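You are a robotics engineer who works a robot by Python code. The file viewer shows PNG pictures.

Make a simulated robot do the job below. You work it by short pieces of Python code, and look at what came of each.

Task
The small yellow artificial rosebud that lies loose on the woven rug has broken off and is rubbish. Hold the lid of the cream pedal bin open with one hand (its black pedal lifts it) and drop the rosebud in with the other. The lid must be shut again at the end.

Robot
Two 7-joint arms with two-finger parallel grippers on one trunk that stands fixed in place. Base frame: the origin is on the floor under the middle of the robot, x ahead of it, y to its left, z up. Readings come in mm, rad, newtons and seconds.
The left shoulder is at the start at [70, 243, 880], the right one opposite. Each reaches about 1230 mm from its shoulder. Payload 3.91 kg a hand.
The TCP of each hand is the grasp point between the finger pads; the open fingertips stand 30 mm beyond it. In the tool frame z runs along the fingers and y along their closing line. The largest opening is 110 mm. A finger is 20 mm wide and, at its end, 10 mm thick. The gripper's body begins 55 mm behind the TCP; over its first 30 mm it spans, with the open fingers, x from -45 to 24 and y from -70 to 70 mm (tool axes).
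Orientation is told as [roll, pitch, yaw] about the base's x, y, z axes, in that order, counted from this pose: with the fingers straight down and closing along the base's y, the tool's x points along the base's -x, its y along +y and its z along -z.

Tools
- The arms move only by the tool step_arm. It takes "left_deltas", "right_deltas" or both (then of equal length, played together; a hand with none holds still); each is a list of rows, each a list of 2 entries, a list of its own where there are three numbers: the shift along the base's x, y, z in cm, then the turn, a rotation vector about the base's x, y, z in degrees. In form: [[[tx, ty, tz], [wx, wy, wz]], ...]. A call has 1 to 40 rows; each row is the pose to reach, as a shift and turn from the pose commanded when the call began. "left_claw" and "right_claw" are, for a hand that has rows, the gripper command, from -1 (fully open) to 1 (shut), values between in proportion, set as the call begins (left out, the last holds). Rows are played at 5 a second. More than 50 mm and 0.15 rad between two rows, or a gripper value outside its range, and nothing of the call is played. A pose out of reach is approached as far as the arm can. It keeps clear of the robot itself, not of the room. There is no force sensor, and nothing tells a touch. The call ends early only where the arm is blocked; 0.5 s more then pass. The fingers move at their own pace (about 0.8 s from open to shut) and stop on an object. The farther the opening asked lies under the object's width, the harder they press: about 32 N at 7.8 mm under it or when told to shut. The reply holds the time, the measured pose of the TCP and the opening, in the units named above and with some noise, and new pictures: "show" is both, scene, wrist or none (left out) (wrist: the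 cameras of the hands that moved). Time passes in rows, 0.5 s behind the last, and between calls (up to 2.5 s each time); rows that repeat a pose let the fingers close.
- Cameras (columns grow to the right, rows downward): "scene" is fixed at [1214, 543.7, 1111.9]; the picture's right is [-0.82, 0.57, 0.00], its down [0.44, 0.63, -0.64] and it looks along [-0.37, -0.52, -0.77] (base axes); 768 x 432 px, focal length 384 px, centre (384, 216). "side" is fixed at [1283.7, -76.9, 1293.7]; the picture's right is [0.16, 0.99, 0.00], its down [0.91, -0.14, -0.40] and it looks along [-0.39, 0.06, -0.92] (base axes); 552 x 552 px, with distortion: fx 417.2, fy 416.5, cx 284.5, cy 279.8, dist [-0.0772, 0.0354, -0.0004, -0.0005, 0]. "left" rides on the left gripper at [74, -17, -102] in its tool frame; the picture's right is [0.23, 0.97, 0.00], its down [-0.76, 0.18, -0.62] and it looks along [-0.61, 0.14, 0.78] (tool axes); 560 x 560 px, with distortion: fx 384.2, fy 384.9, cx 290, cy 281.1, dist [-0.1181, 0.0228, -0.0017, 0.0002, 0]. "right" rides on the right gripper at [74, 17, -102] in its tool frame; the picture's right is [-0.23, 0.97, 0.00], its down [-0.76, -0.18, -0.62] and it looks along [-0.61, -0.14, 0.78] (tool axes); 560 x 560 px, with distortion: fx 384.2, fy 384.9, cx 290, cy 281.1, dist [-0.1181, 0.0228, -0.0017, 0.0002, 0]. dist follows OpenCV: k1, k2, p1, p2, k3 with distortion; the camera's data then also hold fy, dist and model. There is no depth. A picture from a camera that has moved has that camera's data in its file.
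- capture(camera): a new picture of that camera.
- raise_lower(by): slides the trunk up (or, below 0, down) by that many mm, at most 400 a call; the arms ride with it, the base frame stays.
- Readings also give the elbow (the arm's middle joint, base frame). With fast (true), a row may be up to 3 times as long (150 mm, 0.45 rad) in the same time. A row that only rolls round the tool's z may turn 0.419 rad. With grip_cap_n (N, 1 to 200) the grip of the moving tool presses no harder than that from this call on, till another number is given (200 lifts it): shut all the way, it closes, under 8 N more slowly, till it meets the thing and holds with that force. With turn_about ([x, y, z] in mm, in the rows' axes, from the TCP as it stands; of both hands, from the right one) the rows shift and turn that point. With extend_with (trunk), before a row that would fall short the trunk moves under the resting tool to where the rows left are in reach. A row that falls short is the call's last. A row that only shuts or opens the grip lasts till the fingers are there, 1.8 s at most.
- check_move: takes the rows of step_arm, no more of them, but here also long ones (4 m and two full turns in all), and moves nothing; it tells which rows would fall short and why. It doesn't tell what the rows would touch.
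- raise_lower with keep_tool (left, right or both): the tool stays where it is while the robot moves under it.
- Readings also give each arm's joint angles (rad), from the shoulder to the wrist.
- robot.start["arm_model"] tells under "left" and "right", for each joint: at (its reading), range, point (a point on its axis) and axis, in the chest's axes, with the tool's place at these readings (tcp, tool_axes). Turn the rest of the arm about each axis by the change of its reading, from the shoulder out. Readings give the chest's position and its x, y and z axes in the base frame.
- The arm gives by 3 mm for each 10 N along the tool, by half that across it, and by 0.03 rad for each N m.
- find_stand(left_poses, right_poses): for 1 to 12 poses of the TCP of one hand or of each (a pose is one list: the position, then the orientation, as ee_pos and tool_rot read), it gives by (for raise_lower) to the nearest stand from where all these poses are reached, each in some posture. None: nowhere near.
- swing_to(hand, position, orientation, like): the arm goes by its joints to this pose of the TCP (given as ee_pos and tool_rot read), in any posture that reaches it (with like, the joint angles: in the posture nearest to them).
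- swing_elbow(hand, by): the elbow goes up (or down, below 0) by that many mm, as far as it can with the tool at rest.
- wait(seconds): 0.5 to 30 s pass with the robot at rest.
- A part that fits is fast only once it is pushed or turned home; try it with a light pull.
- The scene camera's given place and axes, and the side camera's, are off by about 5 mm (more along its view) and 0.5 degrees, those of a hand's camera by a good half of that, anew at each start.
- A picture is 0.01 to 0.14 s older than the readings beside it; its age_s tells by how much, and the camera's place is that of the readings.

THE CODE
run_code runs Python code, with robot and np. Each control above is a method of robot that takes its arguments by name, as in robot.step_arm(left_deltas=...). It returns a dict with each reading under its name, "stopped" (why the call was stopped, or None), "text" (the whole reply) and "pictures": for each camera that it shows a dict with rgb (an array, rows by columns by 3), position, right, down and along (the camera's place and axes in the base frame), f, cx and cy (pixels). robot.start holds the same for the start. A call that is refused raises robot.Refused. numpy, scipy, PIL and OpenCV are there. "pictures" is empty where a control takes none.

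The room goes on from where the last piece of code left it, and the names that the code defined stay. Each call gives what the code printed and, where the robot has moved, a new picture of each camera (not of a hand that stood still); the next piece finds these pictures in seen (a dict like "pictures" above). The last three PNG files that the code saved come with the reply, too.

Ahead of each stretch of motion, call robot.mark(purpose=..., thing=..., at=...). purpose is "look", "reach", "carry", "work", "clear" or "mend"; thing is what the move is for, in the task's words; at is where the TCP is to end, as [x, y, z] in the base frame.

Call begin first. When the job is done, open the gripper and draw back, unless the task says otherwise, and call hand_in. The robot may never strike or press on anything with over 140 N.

Request:
begin()

```text
The code runs in /workdir/runs/start0.
t: 0.0
left_ee_pos: [838.1, 187.0, 597.8]
left_tool_rot: [0.001, 0.004, -0.001]
left_opening: 110.0
left_joint angles: [0.899, 0.483, -0.709, 1.632, 0.941, -2.018, 0.733]
left_elbow: [471.4, 470.8, 599.1]
right_ee_pos: [794.7, -392.9, 619.4]
right_tool_rot: [0.0, 0.002, -0.001]
right_opening: 109.8
right_joint angles: [0.86, 0.836, -0.67, 1.721, 1.136, -1.929, 0.59]
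right_elbow: [376.1, -624.8, 654.7]
trunk travel left (down, up): [-325.0, 615.0]
chest position: [10.5, -1.3, 879.1]
chest axes: [[1.0, 0.0002, -0.0099], [-0.0002, 1.0, 0.0015], [0.0099, -0.0015, 0.9999]]
at 0 s; pictures: scene, right, left, side
```

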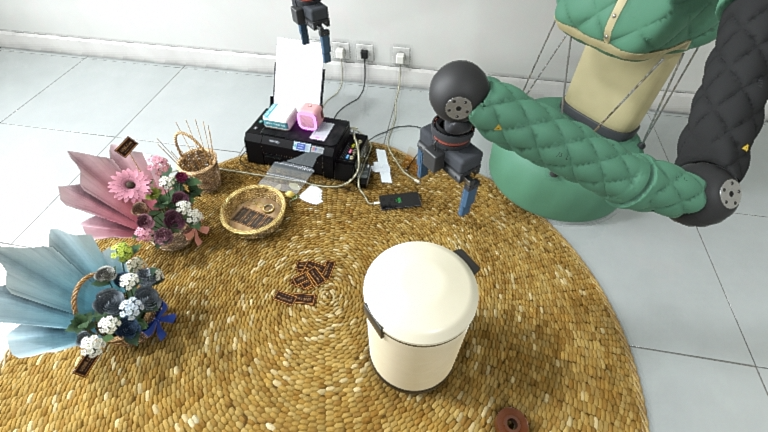

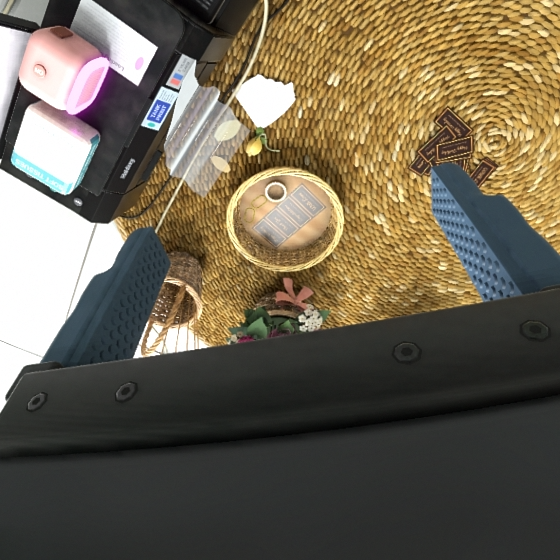

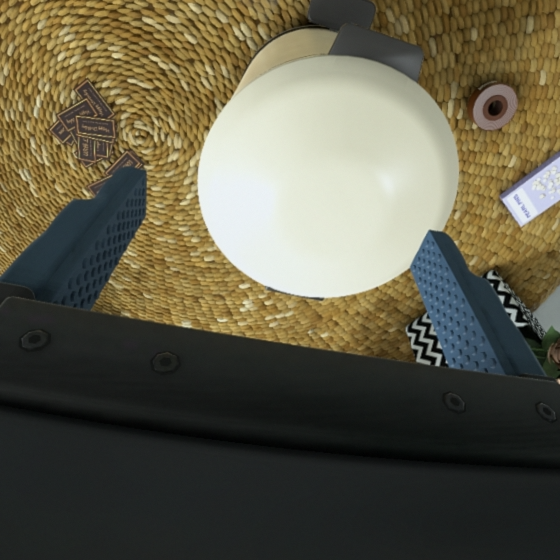

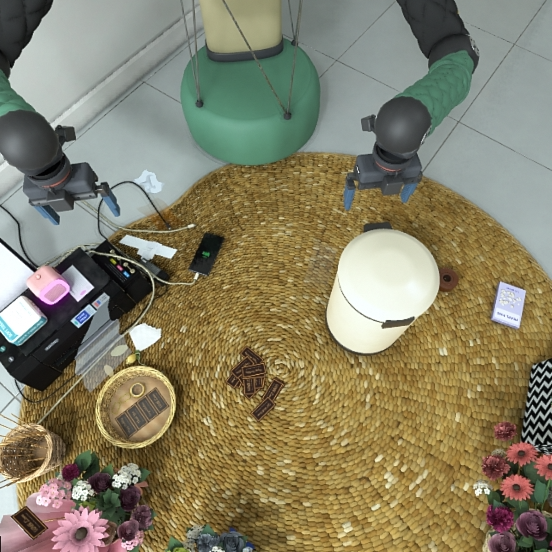

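```python
import numpy as np, cv2
from PIL import Image
print(robot.start.keys())
P0=robot.start['pictures']
for k,v in P0.items():
    print(k,{a:(b if a!='rgb' else b.shape) for a,b in v.items()})
print(robot.start['arm_model'])
def crop(pic,x0,y0,x1,y1,s,name):
    im=Image.fromarray(np.asarray(pic['rgb']).astype(np.uint8)).crop((x0,y0,x1,y1)).resize(((x1-x0)*s,(y1-y0)*s),Image.BICUBIC)
    im.save(name)
crop(P0['right'],200,60,330,200,7,'a.png')
crop(P0['left'],220,0,460,140,4,'b.png')
crop(P0['side'],300,200,480,380,5,'c.png')
```

```text
dict_keys(['stopped', 'text', 't', 'left_ee_pos', 'left_tool_rot', 'left_opening', 'left_joint angles', 'left_elbow', 'right_ee_pos', 'right_tool_rot', 'right_opening', 'right_joint angles', 'right_elbow', 'trunk travel left (down, up)', 'chest position', 'chest axes', 'pictures', 'arm_model'])
scene {'position': array([1214. ,  543.7, 1111.9]), 'right': array([-0.8202,  0.572 ,  0.    ]), 'down': array([ 0.4403,  0.6313, -0.6384]), 'along': array([-0.3652, -0.5237, -0.7697]), 'f': 384.5, 'cx': 384.0, 'cy': 216.0, 'age_s': 0.075, 'rgb': (432, 768, 3)}
right {'position': array([ 721.1, -375.3,  721.7]), 'right': array([ 2.259e-01,  9.741e-01, -1.000e-04]), 'down': array([ 0.7632, -0.1768,  0.6215]), 'along': array([ 0.6054, -0.1405, -0.7834]), 'f': 384.2, 'cx': 290.0, 'cy': 281.1, 'fy': 384.9, 'dist': array([-0.1181,  0.0228, -0.0017,  0.0002,  0.    ]), 'model': 'radial', 'age_s': 0.034, 'rgb': (560, 560, 3)}
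left {'position': array([764.4, 169.3, 700.8]), 'right': array([-0.2279,  0.9736,  0.0017]), 'down': array([0.7623, 0.1774, 0.6224]), 'along': array([ 0.6058,  0.1432, -0.7826]), 'f': 384.2, 'cx': 290.0, 'cy': 281.1, 'fy': 384.9, 'dist': array([-0.1181,  0.0228, -0.0017,  0.0002,  0.    ]), 'model': 'radial', 'age_s': 0.03, 'rgb': (560, 560, 3)}
side {'position': array([1283.7,  -76.9, 1293.7]), 'right': array([0.1566, 0.9877, 0.    ]), 'down': array([ 0.9071, -0.1438, -0.3956]), 'along': array([-0.3907,  0.0619, -0.9184]), 'f': 417.2, 'cx': 284.5, 'cy': 279.8, 'fy': 416.5, 'dist': array([-0.0772,  0.0354, -0.0004, -0.0005,  0.    ]), 'model': 'radial', 'age_s': 0.064, 'rgb': (552, 552, 3)}
{'left': {'at': [0.89919, 0.48381, -0.70948, 1.63136, 0.94021, -2.01743, 0.73374], 'range': [[-1.15192, 2.96706], [-0.40143, 2.56563], [-2.56563, 2.56563], [0.03491, 2.51327], [-2.86234, 2.86234], [-2.00713, 2.00713], [-3.00197, 3.00197]], 'point': [[61.3, 157.2, 1.1], [61.3, 243.8, 1.0], [174.6, 319.1, -87.4], [465.2, 473.5, -278.2], [598.3, 393.0, -226.3], [822.9, 188.3, -75.1], [824.0, 188.2, -130.0]], 'axis': [[0.0, -1.0, 0.0015], [0.6144, 0.0011, 0.789], [-0.6985, -0.4643, 0.5446], [-0.1219, -0.6727, -0.7298], [-0.6617, 0.6031, -0.4455], [-0.6694, -0.7428, -0.0115], [-0.0189, 0.0016, 0.9998]], 'slides': [False, False, False, False, False, False, False], 'tcp': [826.5, 188.0, -265.0], 'tool_axes': [[-0.9998, -0.0002, -0.0189], [-0.0002, 1.0, -0.0016], [0.0189, -0.0016, -0.9998]]}, 'right': {'at': [0.86097, 0.83636, -0.66986, 1.72072, 1.13656, -1.92807, 0.59044], 'range': [[-1.15192, 2.96706], [-0.40143, 2.56563], [-2.56563, 2.56563], [0.03491, 2.51327], [-2.86234, 2.86234], [-2.00713, 2.00713], [-3.00197, 3.00197]], 'point': [[61.3, -154.6, 1.6], [61.3, -241.2, 1.7], [144.4, -361.7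, -68.2], [370.3, -627.5, -220.0], [517.1, -568.9, -176.1], [778.9, -391.4, -52.8], [779.9, -391.6, -107.8]], 'axis': [[0.0, -1.0, 0.0015], [-0.6441, -0.0011, -0.7649], [0.5126, -0.7428, -0.4306], [-0.0451, -0.5241, 0.8505], [0.7712, 0.5229, 0.3631], [0.5571, -0.8304, 0.0126], [0.0189, -0.0024, -0.9998]], 'slides': [False, False, False, False, False, False, False], 'tcp': [782.5, -391.9, -242.8], 'tool_axes': [[-0.9998, -0.0006, -0.0189], [-0.0005, 1.0, -0.0025], [0.0189, -0.0024, -0.9998]]}}
at 0 s; pictures: a.png, b.png, c.png
```

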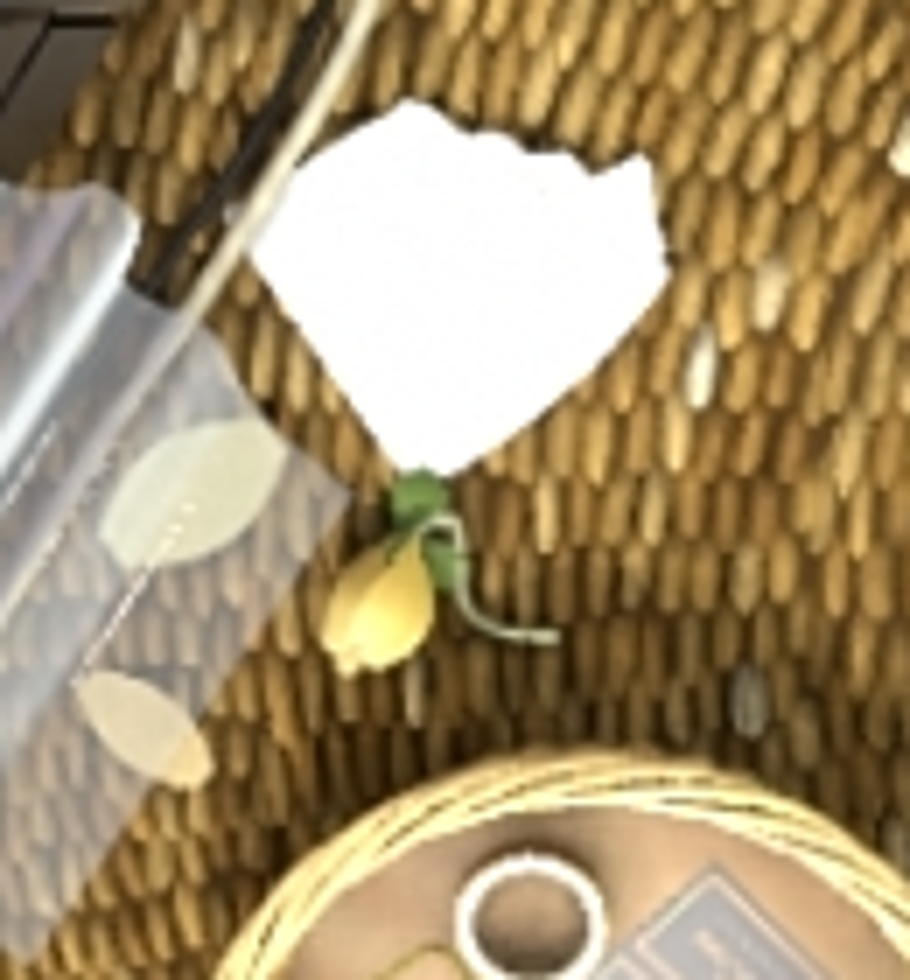

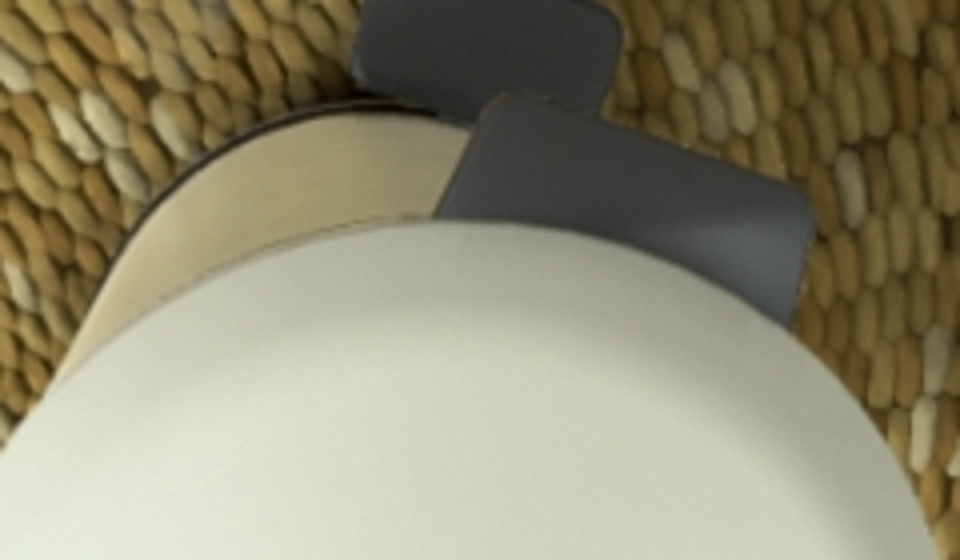

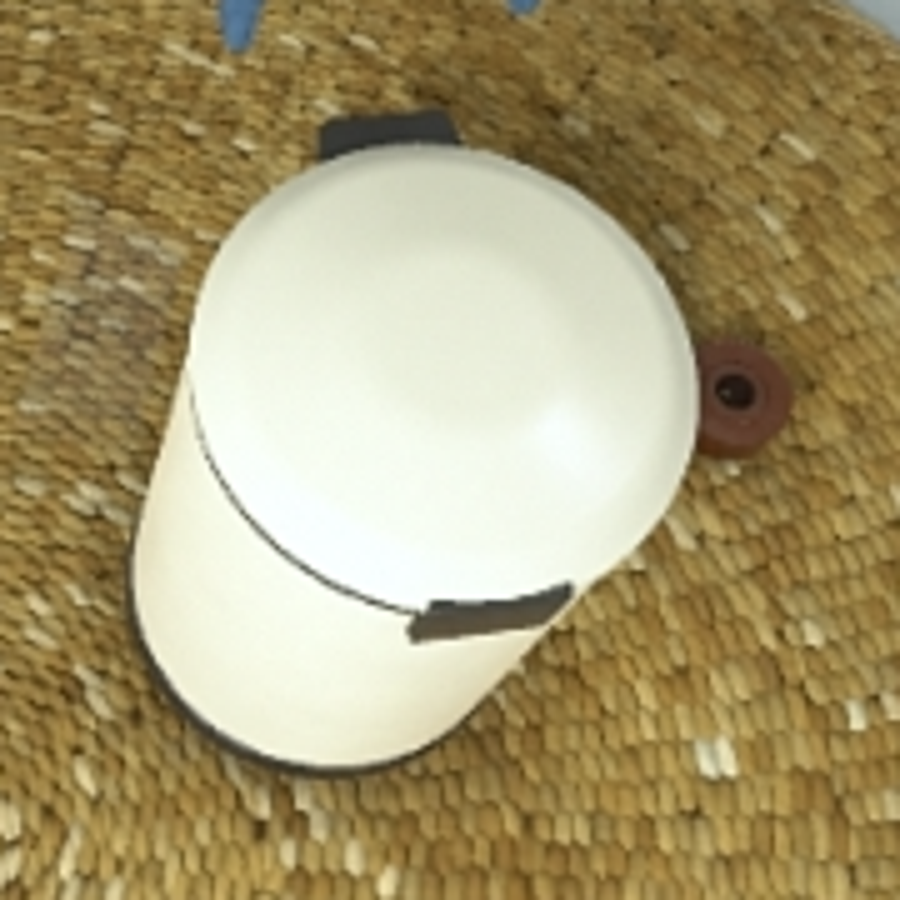

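```python
def KD(p):
    K=np.array([[p['f'],0,p['cx']],[0,p.get('fy',p['f']),p['cy']],[0,0,1.]])
    D=np.array(p.get('dist',np.zeros(5)),float)
    return K,D
def ray(p,u,v):
    K,D=KD(p)
    n=cv2.undistortPointsIter(np.array([[[u,v]]],float),K,D,None,None,(cv2.TERM_CRITERIA_COUNT|cv2.TERM_CRITERIA_EPS,50,1e-9))[0,0]
    d=n[0]*np.array(p['right'])+n[1]*np.array(p['down'])+np.array(p['along'])
    return np.array(p['position'],float),d/np.linalg.norm(d)
def onz(p,u,v,z):
    o,d=ray(p,u,v); return o+d*(z-o[2])/d[2]
def proj(p,X):
    X=np.atleast_2d(np.array(X,float))-np.array(p['position'])
    c=np.stack([X@np.array(p['right']),X@np.array(p['down']),X@np.array(p['along'])],1)
    K,D=KD(p)
    return cv2.projectPoints(c,np.zeros(3),np.zeros(3),K,D)[0][:,0]
def tri(obs):
    A=np.zeros((3,3));b=np.zeros(3);R=[]
    for p,u,v in obs:
        o,d=ray(p,u,v);M=np.eye(3)-np.outer(d,d);A+=M;b+=M@o;R.append((o,M))
    X=np.linalg.solve(A,b)
    return X,[round(float(np.linalg.norm(M@(X-o))),1) for o,M in R]
np.set_printoptions(precision=1,suppress=True)
crop(P0['scene'],350,220,500,400,5,'a.png')
crop(P0['scene'],260,160,340,230,10,'b.png')
crop(P0['side'],90,310,180,400,10,'c.png')
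```

```text
at 0 s; pictures: a.png, b.png, c.png
```

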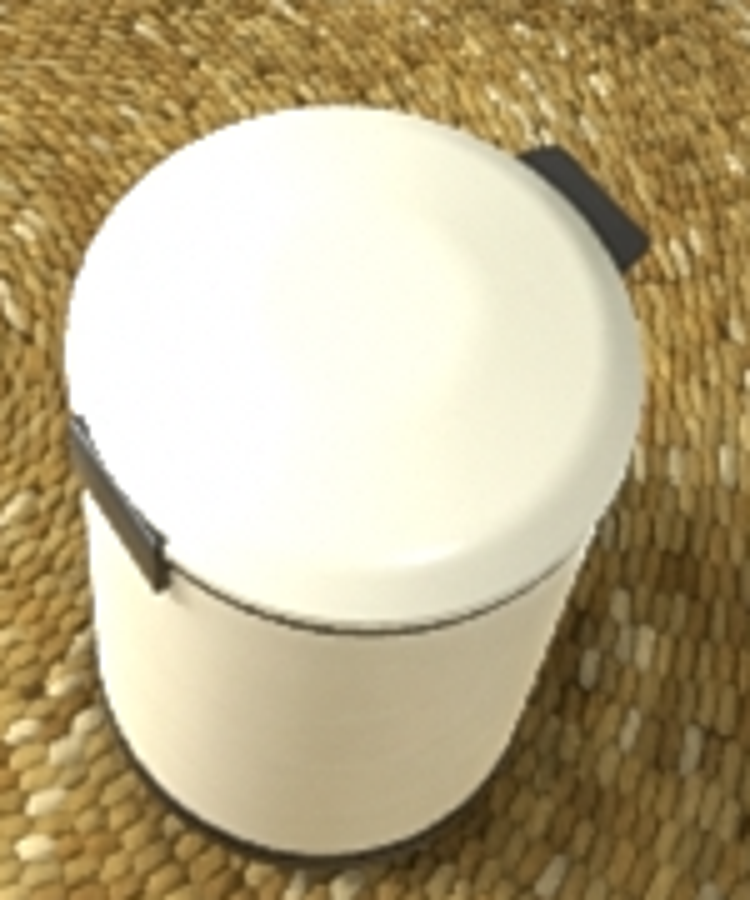

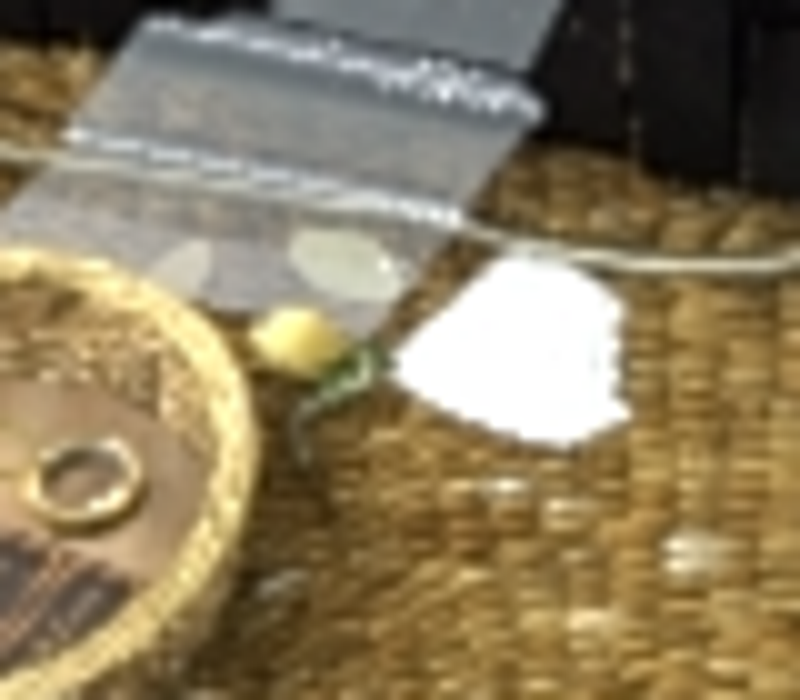

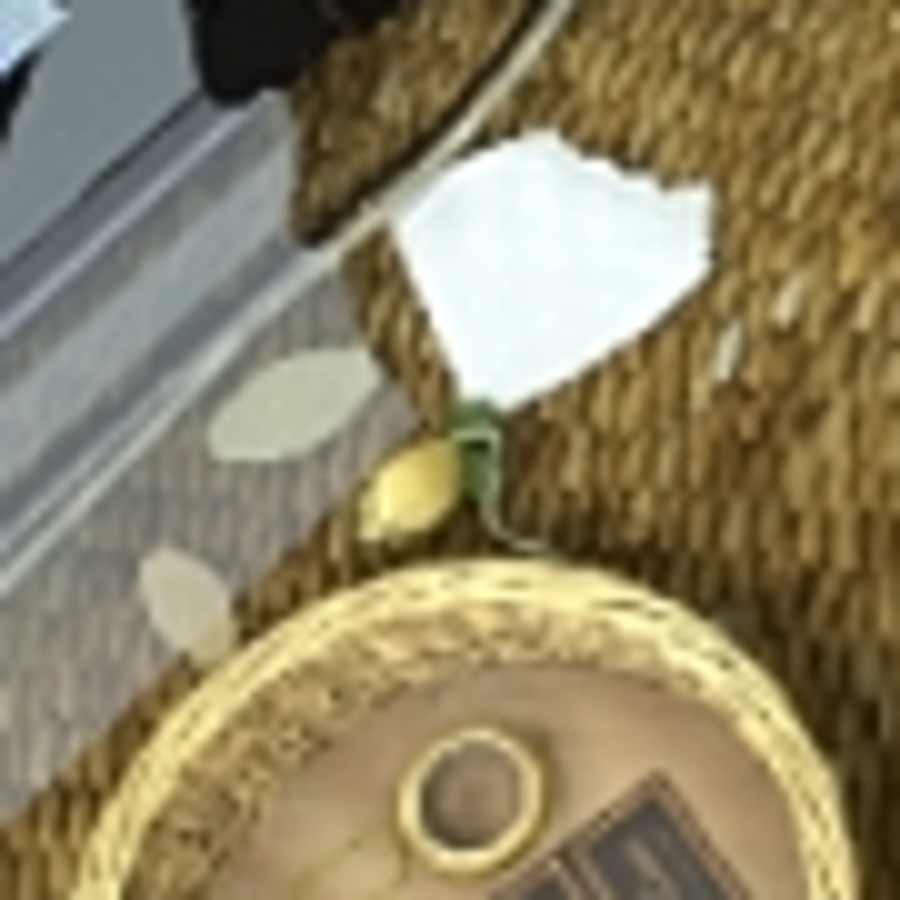

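```python
R,L,S,C=P0['right'],P0['left'],P0['side'],P0['scene']
def cp(x0,y0,s,u,v): return (x0+(u+0.5)/s-0.5,y0+(v+0.5)/s-0.5)
r=lambda u,v:(R,*cp(200,60,7,u,v)); c=lambda u,v:(C,*cp(260,160,10,u,v)); s=lambda u,v:(S,*cp(90,310,10,u,v))
print('bud',tri([r(378,607),c(298,340),s(410,490)]))
print('bud tip',tri([r(345,668),c(255,335),s(370,535)]))
print('bud base',tri([r(418,535),c(350,360),s(462,440)]))
print('paper corner',tri([r(668,270),c(565,445),s(710,265)]))
print('paper corner2',tri([r(645,155),c(630,412),s(712,185)]))
print('stem end',tri([r(555,637),c(303,460),s(545,548)]))
print('leaf',tri([r(195,493),c(345,265),s(293,405)]))
print('ring',tri([r(531,920),c(85,480),s(472,798)]))
print('film corner',tri([r(350,493),c(370,340),s(425,420)]))
l=lambda u,v:(L,*cp(220,0,4,u,v)); c2=lambda u,v:(C,*cp(350,220,5,u,v)); s2=lambda u,v:(S,*cp(300,200,5,u,v))
print('tab cornerA',tri([l(505,92),c2(555,145),s2(322,122)]))
print('tab cornerB',tri([l(812,192),c2(650,240),s2(447,110)]))
print('hinge A',tri([c2(78,418),s2(428,602)]))
print('hinge B',tri([c2(163,540),s2(570,584)]))
for z in (10,20,30,40,50):
    print(z,[onz(*l(*q),z) for q in [(355,65),(362,5),(620,25),(600,115)]])
```

```text
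bud (array([ 935. , -496.4,   30. ]), [3.3, 3.0, 5.6])
bud tip (array([ 947.7, -508.7,   30.5]), [3.3, 3.7, 5.7])
bud base (array([ 920.8, -481.9,   23.7]), [3.2, 3.3, 5.9])
paper corner (array([ 872.4, -404.4,   14.6]), [3.5, 4.2, 5.8])
paper corner2 (array([ 844.9, -403.5,   15.2]), [3.0, 3.8, 4.6])
stem end (array([ 956.9, -456.3,   15.1]), [5.0, 5.5, 9.0])
leaf (array([ 898.4, -536.9,   15.9]), [3.8, 3.6, 6.2])
ring (array([1031.3, -480.2,   27. ]), [3.6, 3.3, 6.0])
film corner (array([ 908.4, -497.1,   13.1]), [3.2, 3.8, 5.3])
tab cornerA (array([768.5, 216.2, 363.8]), [4.4, 4.0, 4.4])
tab cornerB (array([770.2, 281. , 364.4]), [4.3, 3.9, 2.5])
hinge A (array([1025.8,  205.3,  354.9]), [1.7, 1.7])
hinge B (array([1028.8,  273.2,  359.4]), [1.2, 1.2])
10 [array([786.7, 204.7,  10. ]), array([766.3, 202.2,  10. ]), array([748.6, 299.5,  10. ]), array([780.2, 302.2,  10. ])]
20 [array([786.4, 204.2,  20. ]), array([766.3, 201.7,  20. ]), array([748.8, 297.6,  20. ]), array([780. , 300.2,  20. ])]
30 [array([786. , 203.7,  30. ]), array([766.2, 201.2,  30. ]), array([749.1, 295.7,  30. ]), array([779.8, 298.3,  30. ])]
40 [array([785.7, 203.2,  40. ]), array([766.2, 200.7,  40. ]), array([749.3, 293.8,  40. ]), array([779.5, 296.4,  40. ])]
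50 [array([785.4, 202.6,  50. ]), array([766.2, 200.3,  50. ]), array([749.5, 291.9,  50. ]), array([779.3, 294.5,  50. ])]
at 0 s; pictures: none, as the robot has not moved
```

```python
def ortho(p,x0,x1,y0,y1,z,res=1.0):
    xs=np.arange(x0,x1,res);ys=np.arange(y0,y1,res)
    X,Y=np.meshgrid(xs,ys,indexing='ij')
    pts=np.stack([X.ravel(),Y.ravel(),np.full(X.size,z)],1)
    uv=proj(p,pts).astype(np.float32).reshape(X.shape+(2,))
    d=(pts-np.array(p['position']))
    dd=d@np.array(p['along']); rr=np.hypot(d@np.array(p['right']),d@np.array(p['down']))/np.maximum(dd,1e-6)
    bad=((dd<=0)|(rr>1.3)).reshape(X.shape)
    uv[bad]=-100
    return cv2.remap(np.asarray(p['rgb']).astype(np.uint8),uv[...,0],uv[...,1],cv2.INTER_CUBIC)
O={k:ortho(p,500,1400,-750,650,12,1.5) for k,p in P0.items()}
Image.fromarray(np.vstack([O['side'],O['scene']])).save('a.png')
Image.fromarray(np.vstack([O['left'],O['right']])).save('b.png')
```

```text
at 0 s; pictures: a.png, b.png
```

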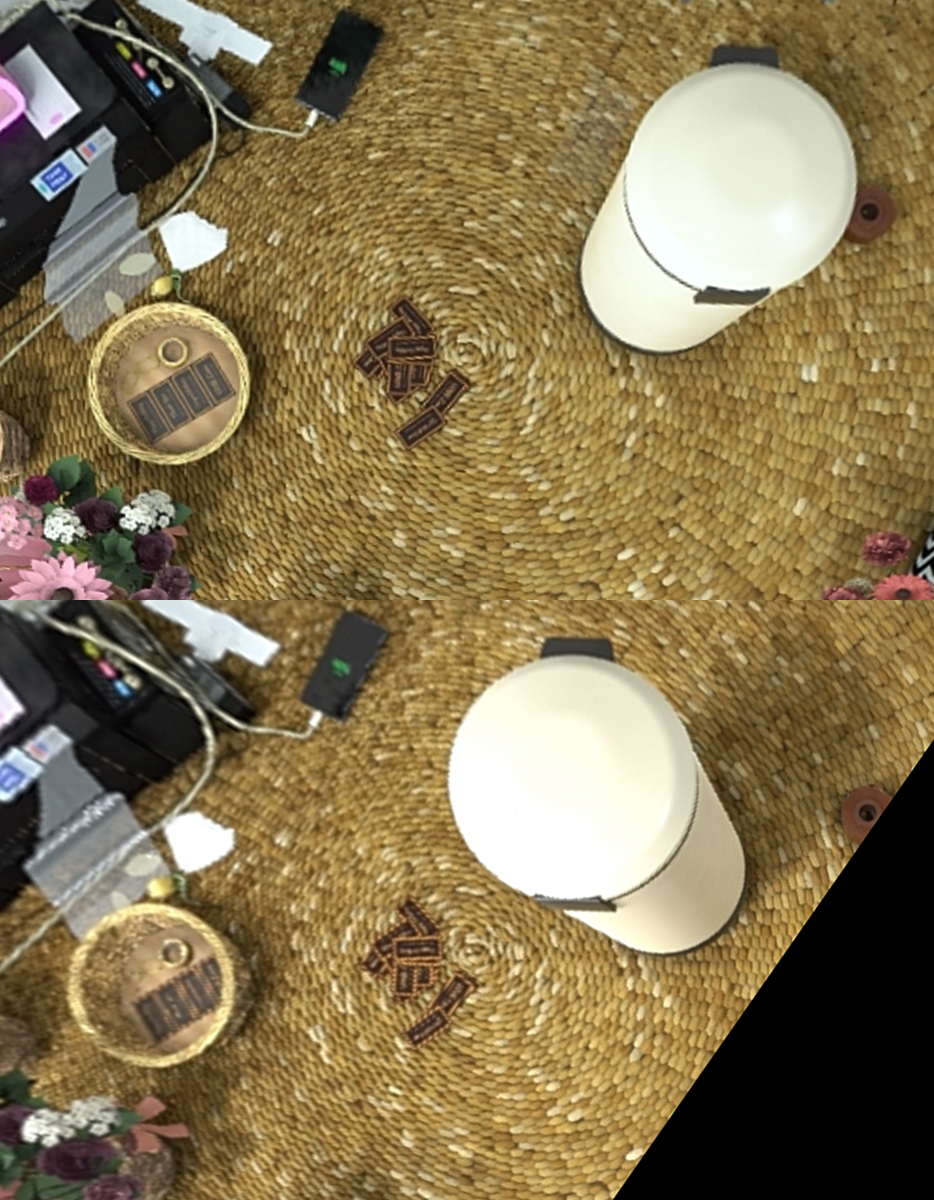

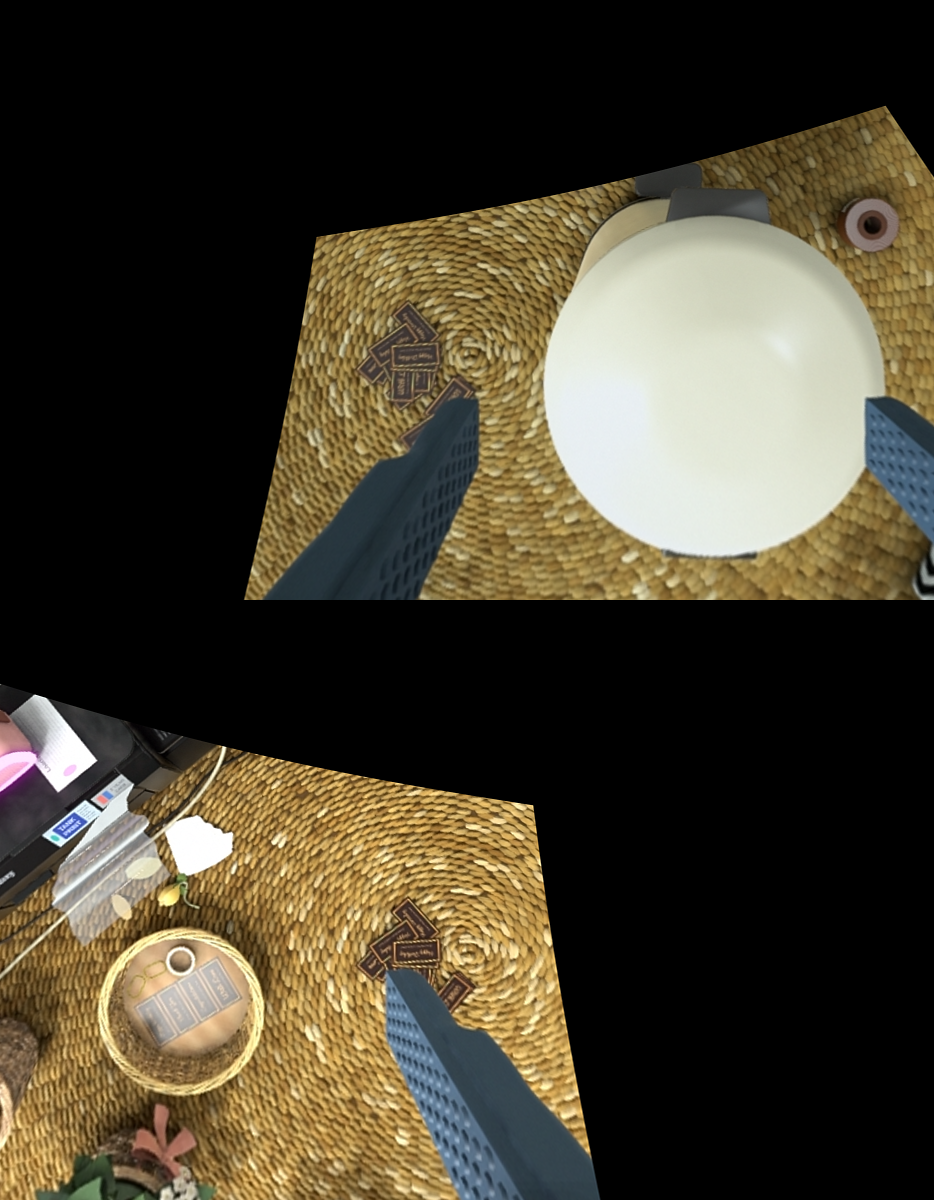

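```python
from scipy.optimize import least_squares
from scipy.spatial.transform import Rotation as Rot
def gray(im):
    g=cv2.cvtColor(im,cv2.COLOR_RGB2GRAY).astype(np.float32)
    return cv2.GaussianBlur(g,(0,0),1.2)-cv2.GaussianBlur(g,(0,0),8)
def rugmask(im):
    h=cv2.cvtColor(cv2.GaussianBlur(im,(0,0),2.5),cv2.COLOR_RGB2HSV)
    return (h[...,0]>12)&(h[...,0]<32)&(h[...,1]>70)&(h[...,2]>40)
def match(pa,pb,box,z=12,res=1.5,w=20,srch=14,step=22,thr=0.6):
    x0,x1,y0,y1=box
    A=ortho(pa,x0,x1,y0,y1,z,res);B=ortho(pb,x0,x1,y0,y1,z,res)
    ga,gb=gray(A),gray(B);ma,mb=rugmask(A),rugmask(B)
    out=[]
    for i in range(w+srch,A.shape[0]-w-srch,step):
        for j in range(w+srch,A.shape[1]-w-srch,step):
            if ma[i-w:i+w,j-w:j+w].mean()<0.97 or mb[i-w:i+w,j-w:j+w].mean()<0.95: continue
            m=cv2.matchTemplate(gb[i-w-srch:i+w+srch+1,j-w-srch:j+w+srch+1],ga[i-w:i+w+1,j-w:j+w+1],cv2.TM_CCOEFF_NORMED)
            a,b=np.unravel_index(m.argmax(),m.shape)
            if m.max()<thr or a in(0,2*srch) or b in (0,2*srch): continue
            da=0.5*(m[a-1,b]-m[a+1,b])/(m[a-1,b]-2*m[a,b]+m[a+1,b]);db=0.5*(m[a,b-1]-m[a,b+1])/(m[a,b-1]-2*m[a,b]+m[a,b+1])
            Xa=[x0+i*res,y0+j*res,z];Xb=[x0+(i+a+da-srch)*res,y0+(j+b+db-srch)*res,z]
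            out.append((proj(pa,Xa)[0],proj(pb,Xb)[0]))
    return out
box=(400,1500,-750,750)
M={}
for a,b in [('side','scene'),('side','left'),('side','right'),('scene','left'),('scene','right'),('left','right')]:
    M[a,b]=match(P0[a],P0[b],box); print(a,b,len(M[a,b]))
def adj(p,q):
    p=dict(p); Rm=Rot.from_rotvec(np.radians(q[3:6])).as_matrix()
    p['position']=np.array(p['position'])+q[:3]
    for k in('right','down','along'): p[k]=Rm@np.array(p[k])
    return p
def rays(p,uv):
    K,D=KD(p)
    n=cv2.undistortPointsIter(np.array(uv,float).reshape(-1,1,2),K,D,None,None,(3,50,1e-9))[:,0]
    d=n[:,:1]*np.array(p['right'])+n[:,1:]*np.array(p['down'])+np.array(p['along'])
    return d
def onzs(p,uv,z):
    d=rays(p,uv);o=np.array(p['position']);return o+d*((z-o[2])/d[:,2:3])
names=['side','scene','left','right']
def res(x):
    ps={n:adj(P0[n],x[6*i:6*i+6]) for i,n in enumerate(names)}
    z=x[24];out=[]
    for (a,b),m in M.items():
        if not m: continue
        ua=np.array([q[0] for q in m]);ub=np.array([q[1] for q in m])
        out.append(((onzs(ps[a],ua,z)-onzs(ps[b],ub,z))[:,:2]/1.5).ravel())
    for i,n in enumerate(names):
        k=1 if i<2 else 0.55
        out.append(x[6*i:6*i+3]/(4*k));out.append(x[6*i+3:6*i+6]/(0.35*k))
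    return np.concatenate(out)
x0=np.zeros(25);x0[24]=12
sol=least_squares(res,x0,loss='soft_l1')
np.set_printoptions(precision=2,suppress=True)
print(sol.x[:24].reshape(4,6),sol.x[24],np.std(res(sol.x)),np.median(abs(res(sol.x))))
PA={n:adj(P0[n],sol.x[6*i:6*i+6]) for i,n in enumerate(names)}
R,L,S,C=PA['right'],PA['left'],PA['side'],PA['scene']
np.set_printoptions(precision=1,suppress=True)
print('bud',tri([r(378,607),c(298,340),s(410,490)]))
print('bud tip',tri([r(345,668),c(255,335),s(370,535)]))
print('bud base',tri([r(418,535),c(350,360),s(462,440)]))
print('paper corner',tri([r(668,270),c(565,445),s(710,265)]))
print('stem end',tri([r(555,637),c(303,460),s(545,548)]))
print('leaf',tri([r(195,493),c(345,265),s(293,405)]))
print('film corner',tri([r(350,493),c(370,340),s(425,420)]))
print('tab cornerA',tri([l(505,92),c2(555,145),s2(322,122)]))
print('tab cornerB',tri([l(812,192),c2(650,240),s2(447,110)]))
print('hinge A',tri([c2(78,418),s2(428,602)]))
print('hinge B',tri([c2(163,540),s2(570,584)]))
```

```text
side scene 430
side left 169
side right 192
scene left 119
scene right 165
left right 67
[[ 2.06 -0.52 -4.64  0.35 -0.2   0.04]
 [-0.67 -7.15 -0.63  0.25 -0.27  0.11]
 [-0.36  0.16  0.39  0.16  0.17 -0.05]
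 [-0.    1.2   0.76 -0.13 -0.15  0.05]] 4.96361974655384 0.8513367561115686 0.16659477912909892
bud (array([ 941. , -494.8,   23.8]), [0.2, 0.5, 0.4])
bud tip (array([ 953.8, -507.2,   24.3]), [1.0, 0.5, 0.6])
bud base (array([ 926.7, -480.3,   17.5]), [0.2, 1.2, 1.1])
paper corner (array([ 878.1, -402.6,    8.5]), [0.4, 0.4, 0.3])
stem end (array([ 963. , -454.5,    9.3]), [1.8, 2.2, 3.4])
leaf (array([ 904.4, -535.7,    8.9]), [0.3, 0.3, 0.3])
film corner (array([ 914.3, -495.7,    6.6]), [1.0, 0.5, 0.7])
tab cornerA (array([772.1, 216.8, 362.3]), [0.5, 0.8, 0.6])
tab cornerB (array([773.9, 281.5, 363.7]), [1.4, 0.8, 2.0])
hinge A (array([1033.3,  206.5,  363.8]), [0.7, 0.7])
hinge B (array([1036.2,  273.3,  368.9]), [0.1, 0.1])
at 0 s; pictures: none, as the robot has not moved
```

```python
crop(P0['scene'],200,0,440,240,4,'a.png')
crop(P0['side'],0,160,240,460,4,'b.png')
crop(P0['right'],0,0,360,360,3,'c.png')
```

```text
at 0 s; pictures: a.png, b.png, c.png
```

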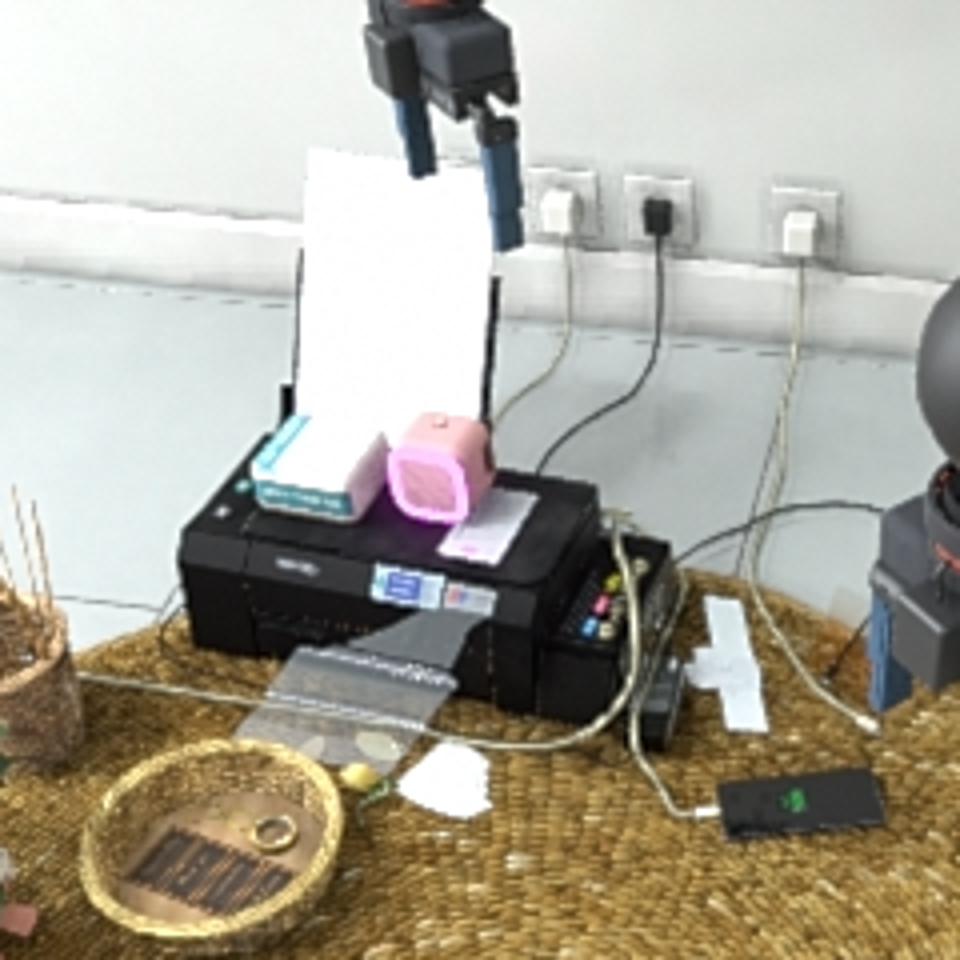

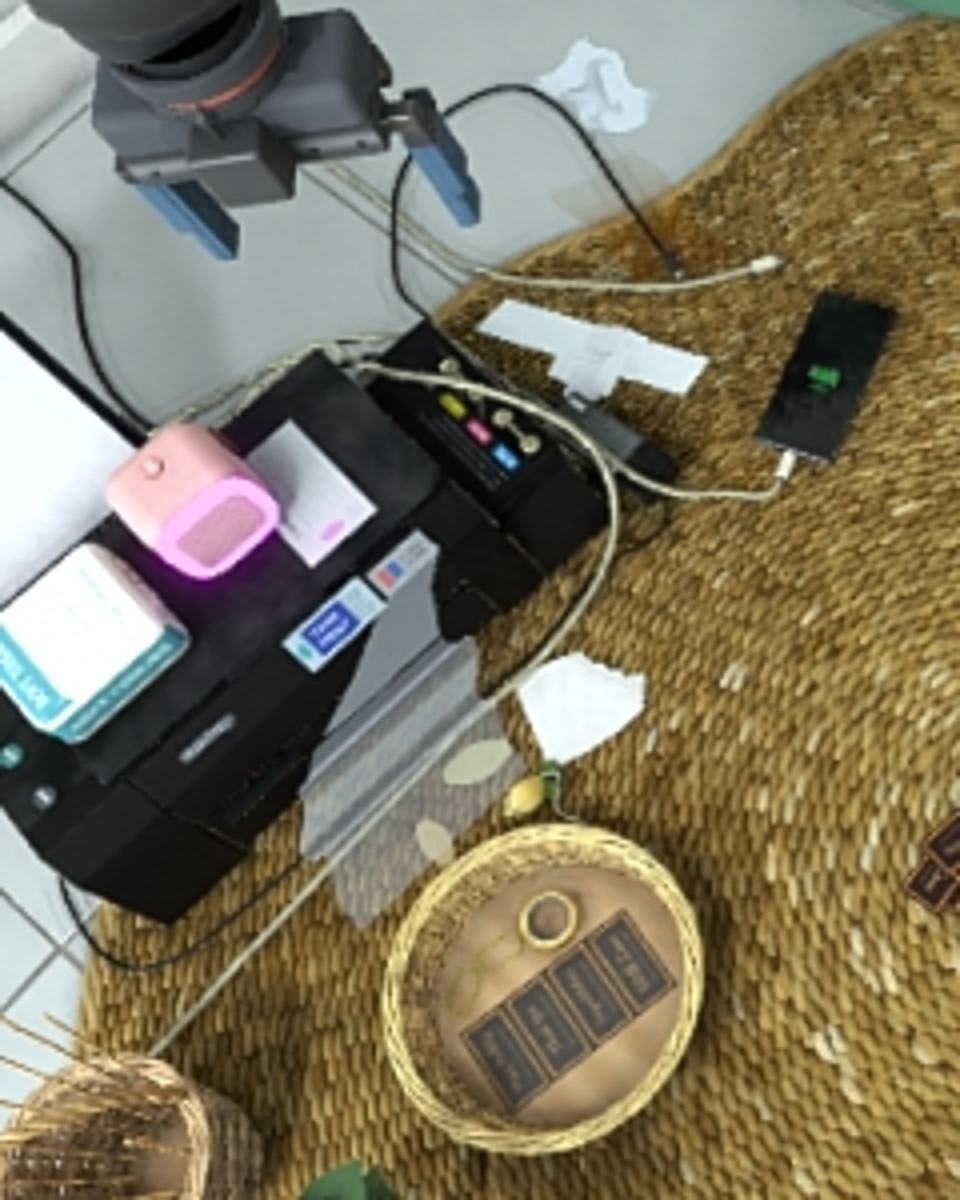

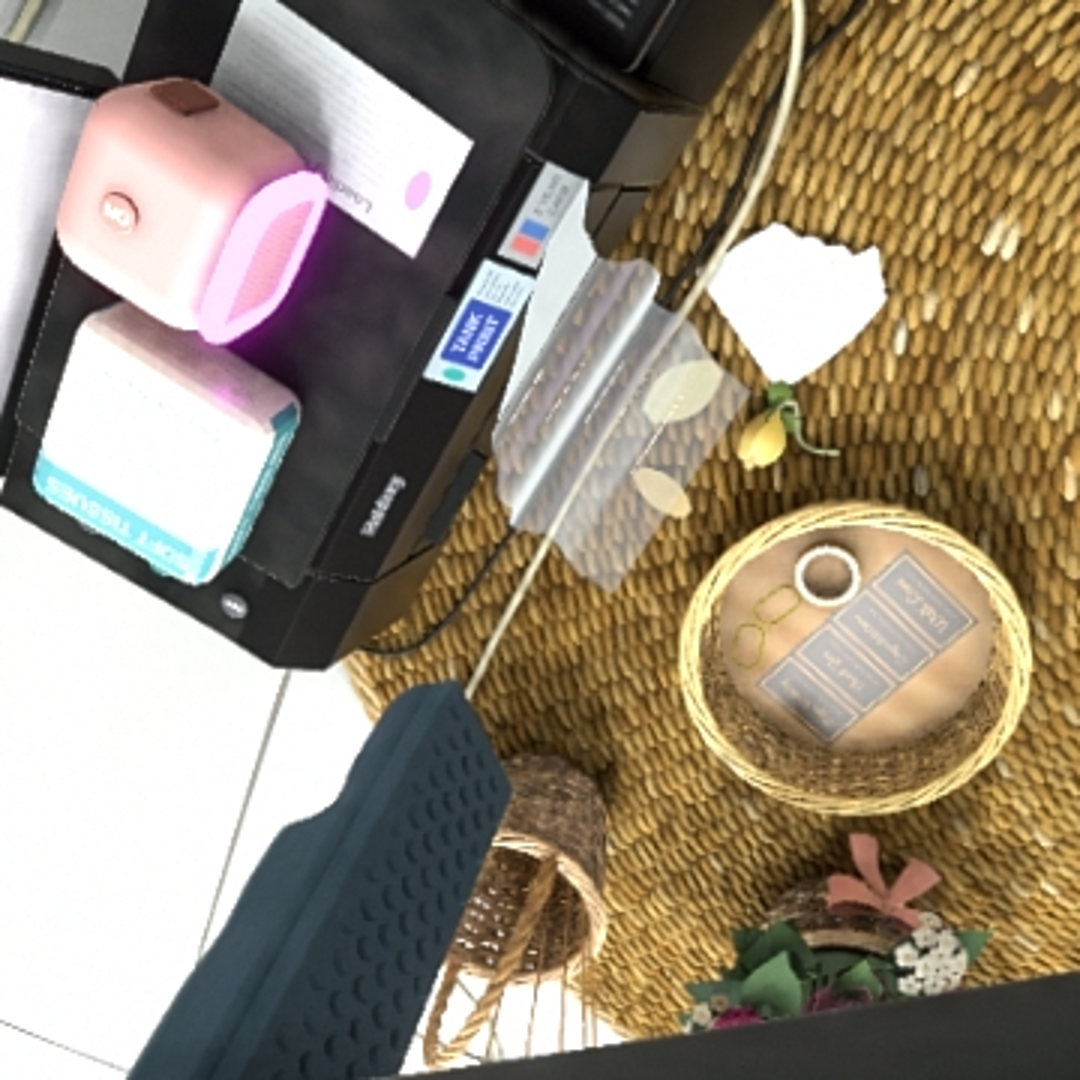

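```python
cs=lambda u,v:(C,*cp(200,0,4,u,v)); ss=lambda u,v:(S,*cp(0,160,4,u,v)); rs=lambda u,v:(R,*cp(0,0,3,u,v))
print('sticker',tri([cs(373,597),ss(312,673),rs(468,392)]))
print('sticker2',tri([cs(494,615),ss(437,553),rs(587,182)]))
print('pinkbutton',tri([cs(440,420),ss(153,465),rs(120,212)]))
print('paper corner',tri([cs(498,563),ss(376,511),rs(472,143)]))
print('printer corner',tri([cs(180,545),ss(35,850),rs(285,665)]))
print('film top',tri([cs(455,680),ss(472,638),rs(650,262)]))
print('wall',onz(*cs(0,275),0),onz(*cs(900,365),0))
def fitcircle(obs,x0):
    def f(x):
        return np.array([np.hypot(*(onz(p,u,v,x[2])[:2]-x[:2]))-x[3] for p,u,v in obs])
    s_=least_squares(f,x0);return s_.x,np.abs(s_.fun).max()
rim=[cs(78,855),cs(240,738),cs(345,815),cs(190,942),cs(130,780),cs(305,895),ss(385,990),ss(555,822),ss(704,975),ss(535,1153),rs(680,650),rs(855,500),rs(1032,660),rs(860,813)]
print('tray rim',fitcircle(rim,[1080,-480,70,110]))
lid=[c2(65,350),c2(345,104),c2(643,380),c2(130,205),c2(560,185),s2(410,143),s2(697,395),s2(600,215),s2(250,222),(L,198,180),(L,459,175),(L,335,54.5),(L,315,297.5)]
print('lid',fitcircle(lid,[905,240,370,120]))
seam=[c2(370,632),c2(250,607),c2(500,607),c2(570,560),s2(270,547),s2(205,440),s2(380,605)]
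print('seam',fitcircle(seam,[905,240,360,120]))
for z in (5,15,25):
  base=[c2(310,870),c2(180,825),c2(110,730),c2(440,835),s2(127,570),s2(190,725),s2(330,777),s2(420,755),l(365,98),l(200,155),l(130,225)]
  print(z,[np.round(onz(p,u,v,z)[:2]) for p,u,v in base])
print(fitcircle(base,[905,240,10,120]))
```

```text
sticker (array([ 848.5, -622.1,  111.9]), [2.4, 0.7, 2.4])
sticker2 (array([ 767.9, -525.1,  117.3]), [3.6, 2.0, 1.9])
pinkbutton (array([ 718.1, -689.3,  224.7]), [0.5, 0.1, 0.5])
paper corner (array([ 737.3, -563.9,  140.4]), [2.4, 0.9, 1.6])
printer corner (array([ 967.4, -802.7,  122.4]), [9.2, 12.5, 4.3])
film top (array([ 819.7, -519.3,   63.5]), [1.7, 1.3, 0.4])
wall [  927.  -1641.8     0. ] [  56. -770.    0.]
tray rim (array([1090.1, -470.3,   59.8,  116.8]), np.float64(4.083236351627235))
lid (array([915.8, 244.8, 366.8, 123.5]), np.float64(3.9253974976904686))
seam (array([915.1, 244.4, 352.1, 125.2]), np.float64(2.256799230319345))
5 [array([990., 343.]), array([1034.,  284.]), array([1038.,  219.]), array([921., 369.]), array([882., 128.]), array([990., 147.]), array([1037.,  227.]), array([1032.,  287.]), array([795., 214.]), array([829., 155.]), array([861., 133.])]
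15 [array([992., 344.]), array([1036.,  286.]), array([1039.,  222.]), array([924., 370.]), array([886., 126.]), array([992., 145.]), array([1038.,  225.]), array([1034.,  284.]), array([794., 213.]), array([829., 155.]), array([860., 133.])]
25 [array([994., 346.]), array([1038.,  288.]), array([1041.,  225.]), array([926., 372.]), array([889., 124.]), array([994., 144.]), array([1040.,  223.]), array([1036.,  281.]), array([794., 213.]), array([828., 155.]), array([858., 134.])]
(array([915.6, 245.6,  12.2, 124.9]), np.float64(1.8673046710407135))
at 0 s; pictures: none, as the robot has not moved
```

```python
rad=np.radians
def RP(rpy): return Rot.from_euler('xyz',rpy)
R0=np.diag([-1.,1,-1])
def axes(rpy): return RP(rpy).as_matrix()@R0
oL=[0,rad(-30),0]; oR=[0,rad(-25),rad(-45)]; oD=[0,rad(-25),rad(20)]
print(axes(oR))
tipL=np.array([765,248,15.]); pL=tipL-30*axes(oL)[:,2]
tipR=np.array([945,-499,10.]); pR=tipR-30*axes(oR)[:,2]
pD=np.array([880,230,370.])
print(pL,pR)
fs=robot.find_stand(left_poses=[list(pL)+oL,[660,248,250]+oL],right_poses=[list(pR)+oR,list(pD)+oD,[850,50,450]+oD])
print(fs)
print(robot.find_stand(right_poses=[list(pR)+oR]))
# cable points
for a,b,c_ in [((600,730),(560,640),(770,170)),((480,745),(490,705),(690,310))]:
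    pass
print('cable', tri([ss(488,705),rs(683,315),cs(440,733)]))
```

```text
[[-0.6  0.7  0.3]
 [ 0.6  0.7 -0.3]
 [-0.4  0.  -0.9]]
[750. 248.  41.] [ 936.  -490.    37.2]
{'stopped': None, 'text': 'by: None', 'by': None, 'pictures': {}}
{'stopped': None, 'text': 'by: -300.0', 'by': -300.0, 'pictures': {}}
cable (array([ 855.3, -521.3,    9.8]), [6.2, 5.9, 11.2])
at 0 s; pictures: scene, side
```

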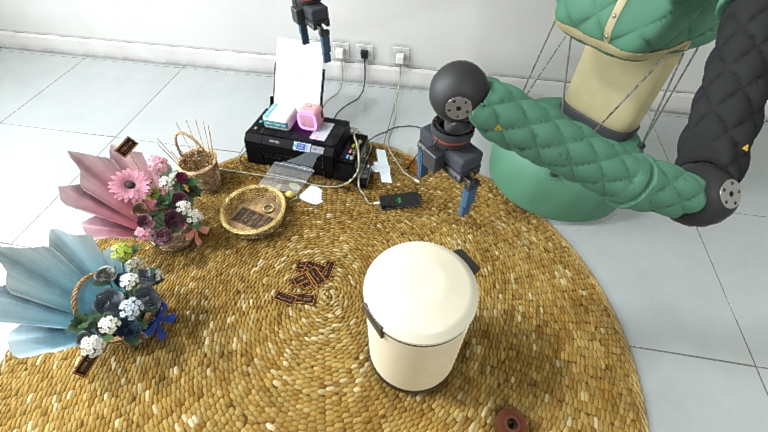

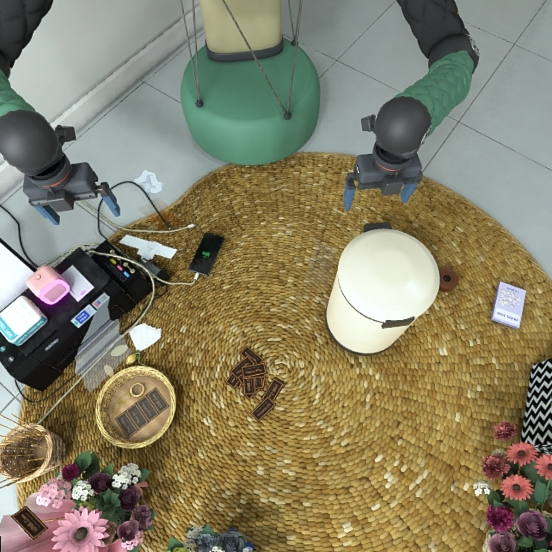

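```python
AM=robot.start['arm_model']; chestP=np.array(robot.start['chest position']); chestA=np.array(robot.start['chest axes'])
def fk(hand,q,dz=0):
    m=AM[hand];Rt=np.eye(3);t=np.zeros(3);pts=[]
    for i in range(7):
        p=np.array(m['point'][i]);a=np.array(m['axis'][i]);a=a/np.linalg.norm(a)
        pts.append(Rt@p+t)
        Ri=Rot.from_rotvec(a*(q[i]-m['at'][i])).as_matrix()
        t=t+Rt@(p-Ri@p);Rt=Rt@Ri
    W=lambda v:chestP+np.array([0,0,dz])+chestA.T@v
    return W(Rt@np.array(m['tcp'])+t), chestA.T@Rt@np.array(m['tool_axes']).T, [W(p) for p in pts]
for h in('left','right'):
    a,b,pts=fk(h,robot.start[h+'_joint angles']);print(a,robot.start[h+'_ee_pos'],np.round(b,3).tolist(),pts[1],pts[3],pts[5],np.linalg.norm(pts[3]-pts[1]),np.linalg.norm(pts[5]-pts[3]),np.linalg.norm(a-pts[5]))
def ik(hand,p,rpy,dz,q0):
    rg=np.array(AM[hand]['range']);T=axes(rpy);q0=np.clip(q0,rg[:,0]+1e-3,rg[:,1]-1e-3)
    def f(q):
        a,b,_=fk(hand,q,dz);return np.r_[a-p,300*Rot.from_matrix(b@T.T).as_rotvec(),0.5*(q-q0)]
    s_=least_squares(f,q0,bounds=(rg[:,0],rg[:,1]));return s_.x,np.linalg.norm(s_.fun[:6])
np.set_printoptions(precision=2,suppress=True)
for h,p,o in [('left',pL,oL),('left',[660,248,250],oL),('right',pR,oR),('right',pD,oD),('right',pD,[0,rad(-40),rad(25)]),('right',[850,50,450],oD)]:
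    f_=robot.find_stand(**{h+'_poses':[list(map(float,p))+list(o)]})
    q,e=ik(h,np.array(p,float),o,-300,np.array(robot.start[h+'_joint angles']))
    print(h,p,f_['by'],q,round(e,1),fk(h,q,-300)[2][3])
```

```text
[834.  186.6 606.5] [838.1, 187.0, 597.8] [[-1.0, 0.002, 0.009], [0.002, 1.0, -0.001], [-0.009, -0.001, -1.0]] [ 71.8 242.5 879.9] [472.9 472.3 596.9] [832.4 186.8 796.4] 542.0845350015992 500.54959092227915 189.92488891727427
[ 790.3 -392.5  627.3] [794.7, -392.9, 619.4] [[-1.0, -0.002, 0.008], [-0.002, 1.0, -0.002], [-0.008, -0.002, -1.0]] [  71.9 -242.5  879.8] [ 378.6 -628.3  654.1] [ 788.9 -392.1  817.3] 542.0954164574438 500.66334941159744 190.0252860312319
left [750.   248.    40.98] -100.0 [ 0.43  0.7  -0.78  1.83  0.42 -1.26  0.8 ] 0.0 [273.45 571.92 199.52]
left [660, 248, 250] 0.0 [ 0.47  0.81 -0.63  2.24  0.59 -1.63  0.88] 0.0 [274.9  620.83 249.02]
right [ 936.03 -490.03   37.19] -300.0 [ 0.74  0.64 -0.76  1.17  0.51 -1.31  1.13] 0.0 [ 394.15 -543.93  264.99]
right [880. 230. 370.] 0.0 [ 1.15 -0.01 -1.03  1.35  0.69 -1.63  0.71] 0.0 [ 572.3  -207.95  374.25]
right [880. 230. 370.] -100.0 [ 1.08  0.06 -1.03  1.48  0.54 -1.43  0.67] 0.0 [ 558.19 -240.39  340.31]
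right [850, 50, 450] 0.0 [ 1.14  0.27 -0.9   1.67  0.83 -1.79  0.67] 0.0 [ 561.28 -358.78  377.75]
at 0 s; pictures: scene, side
```

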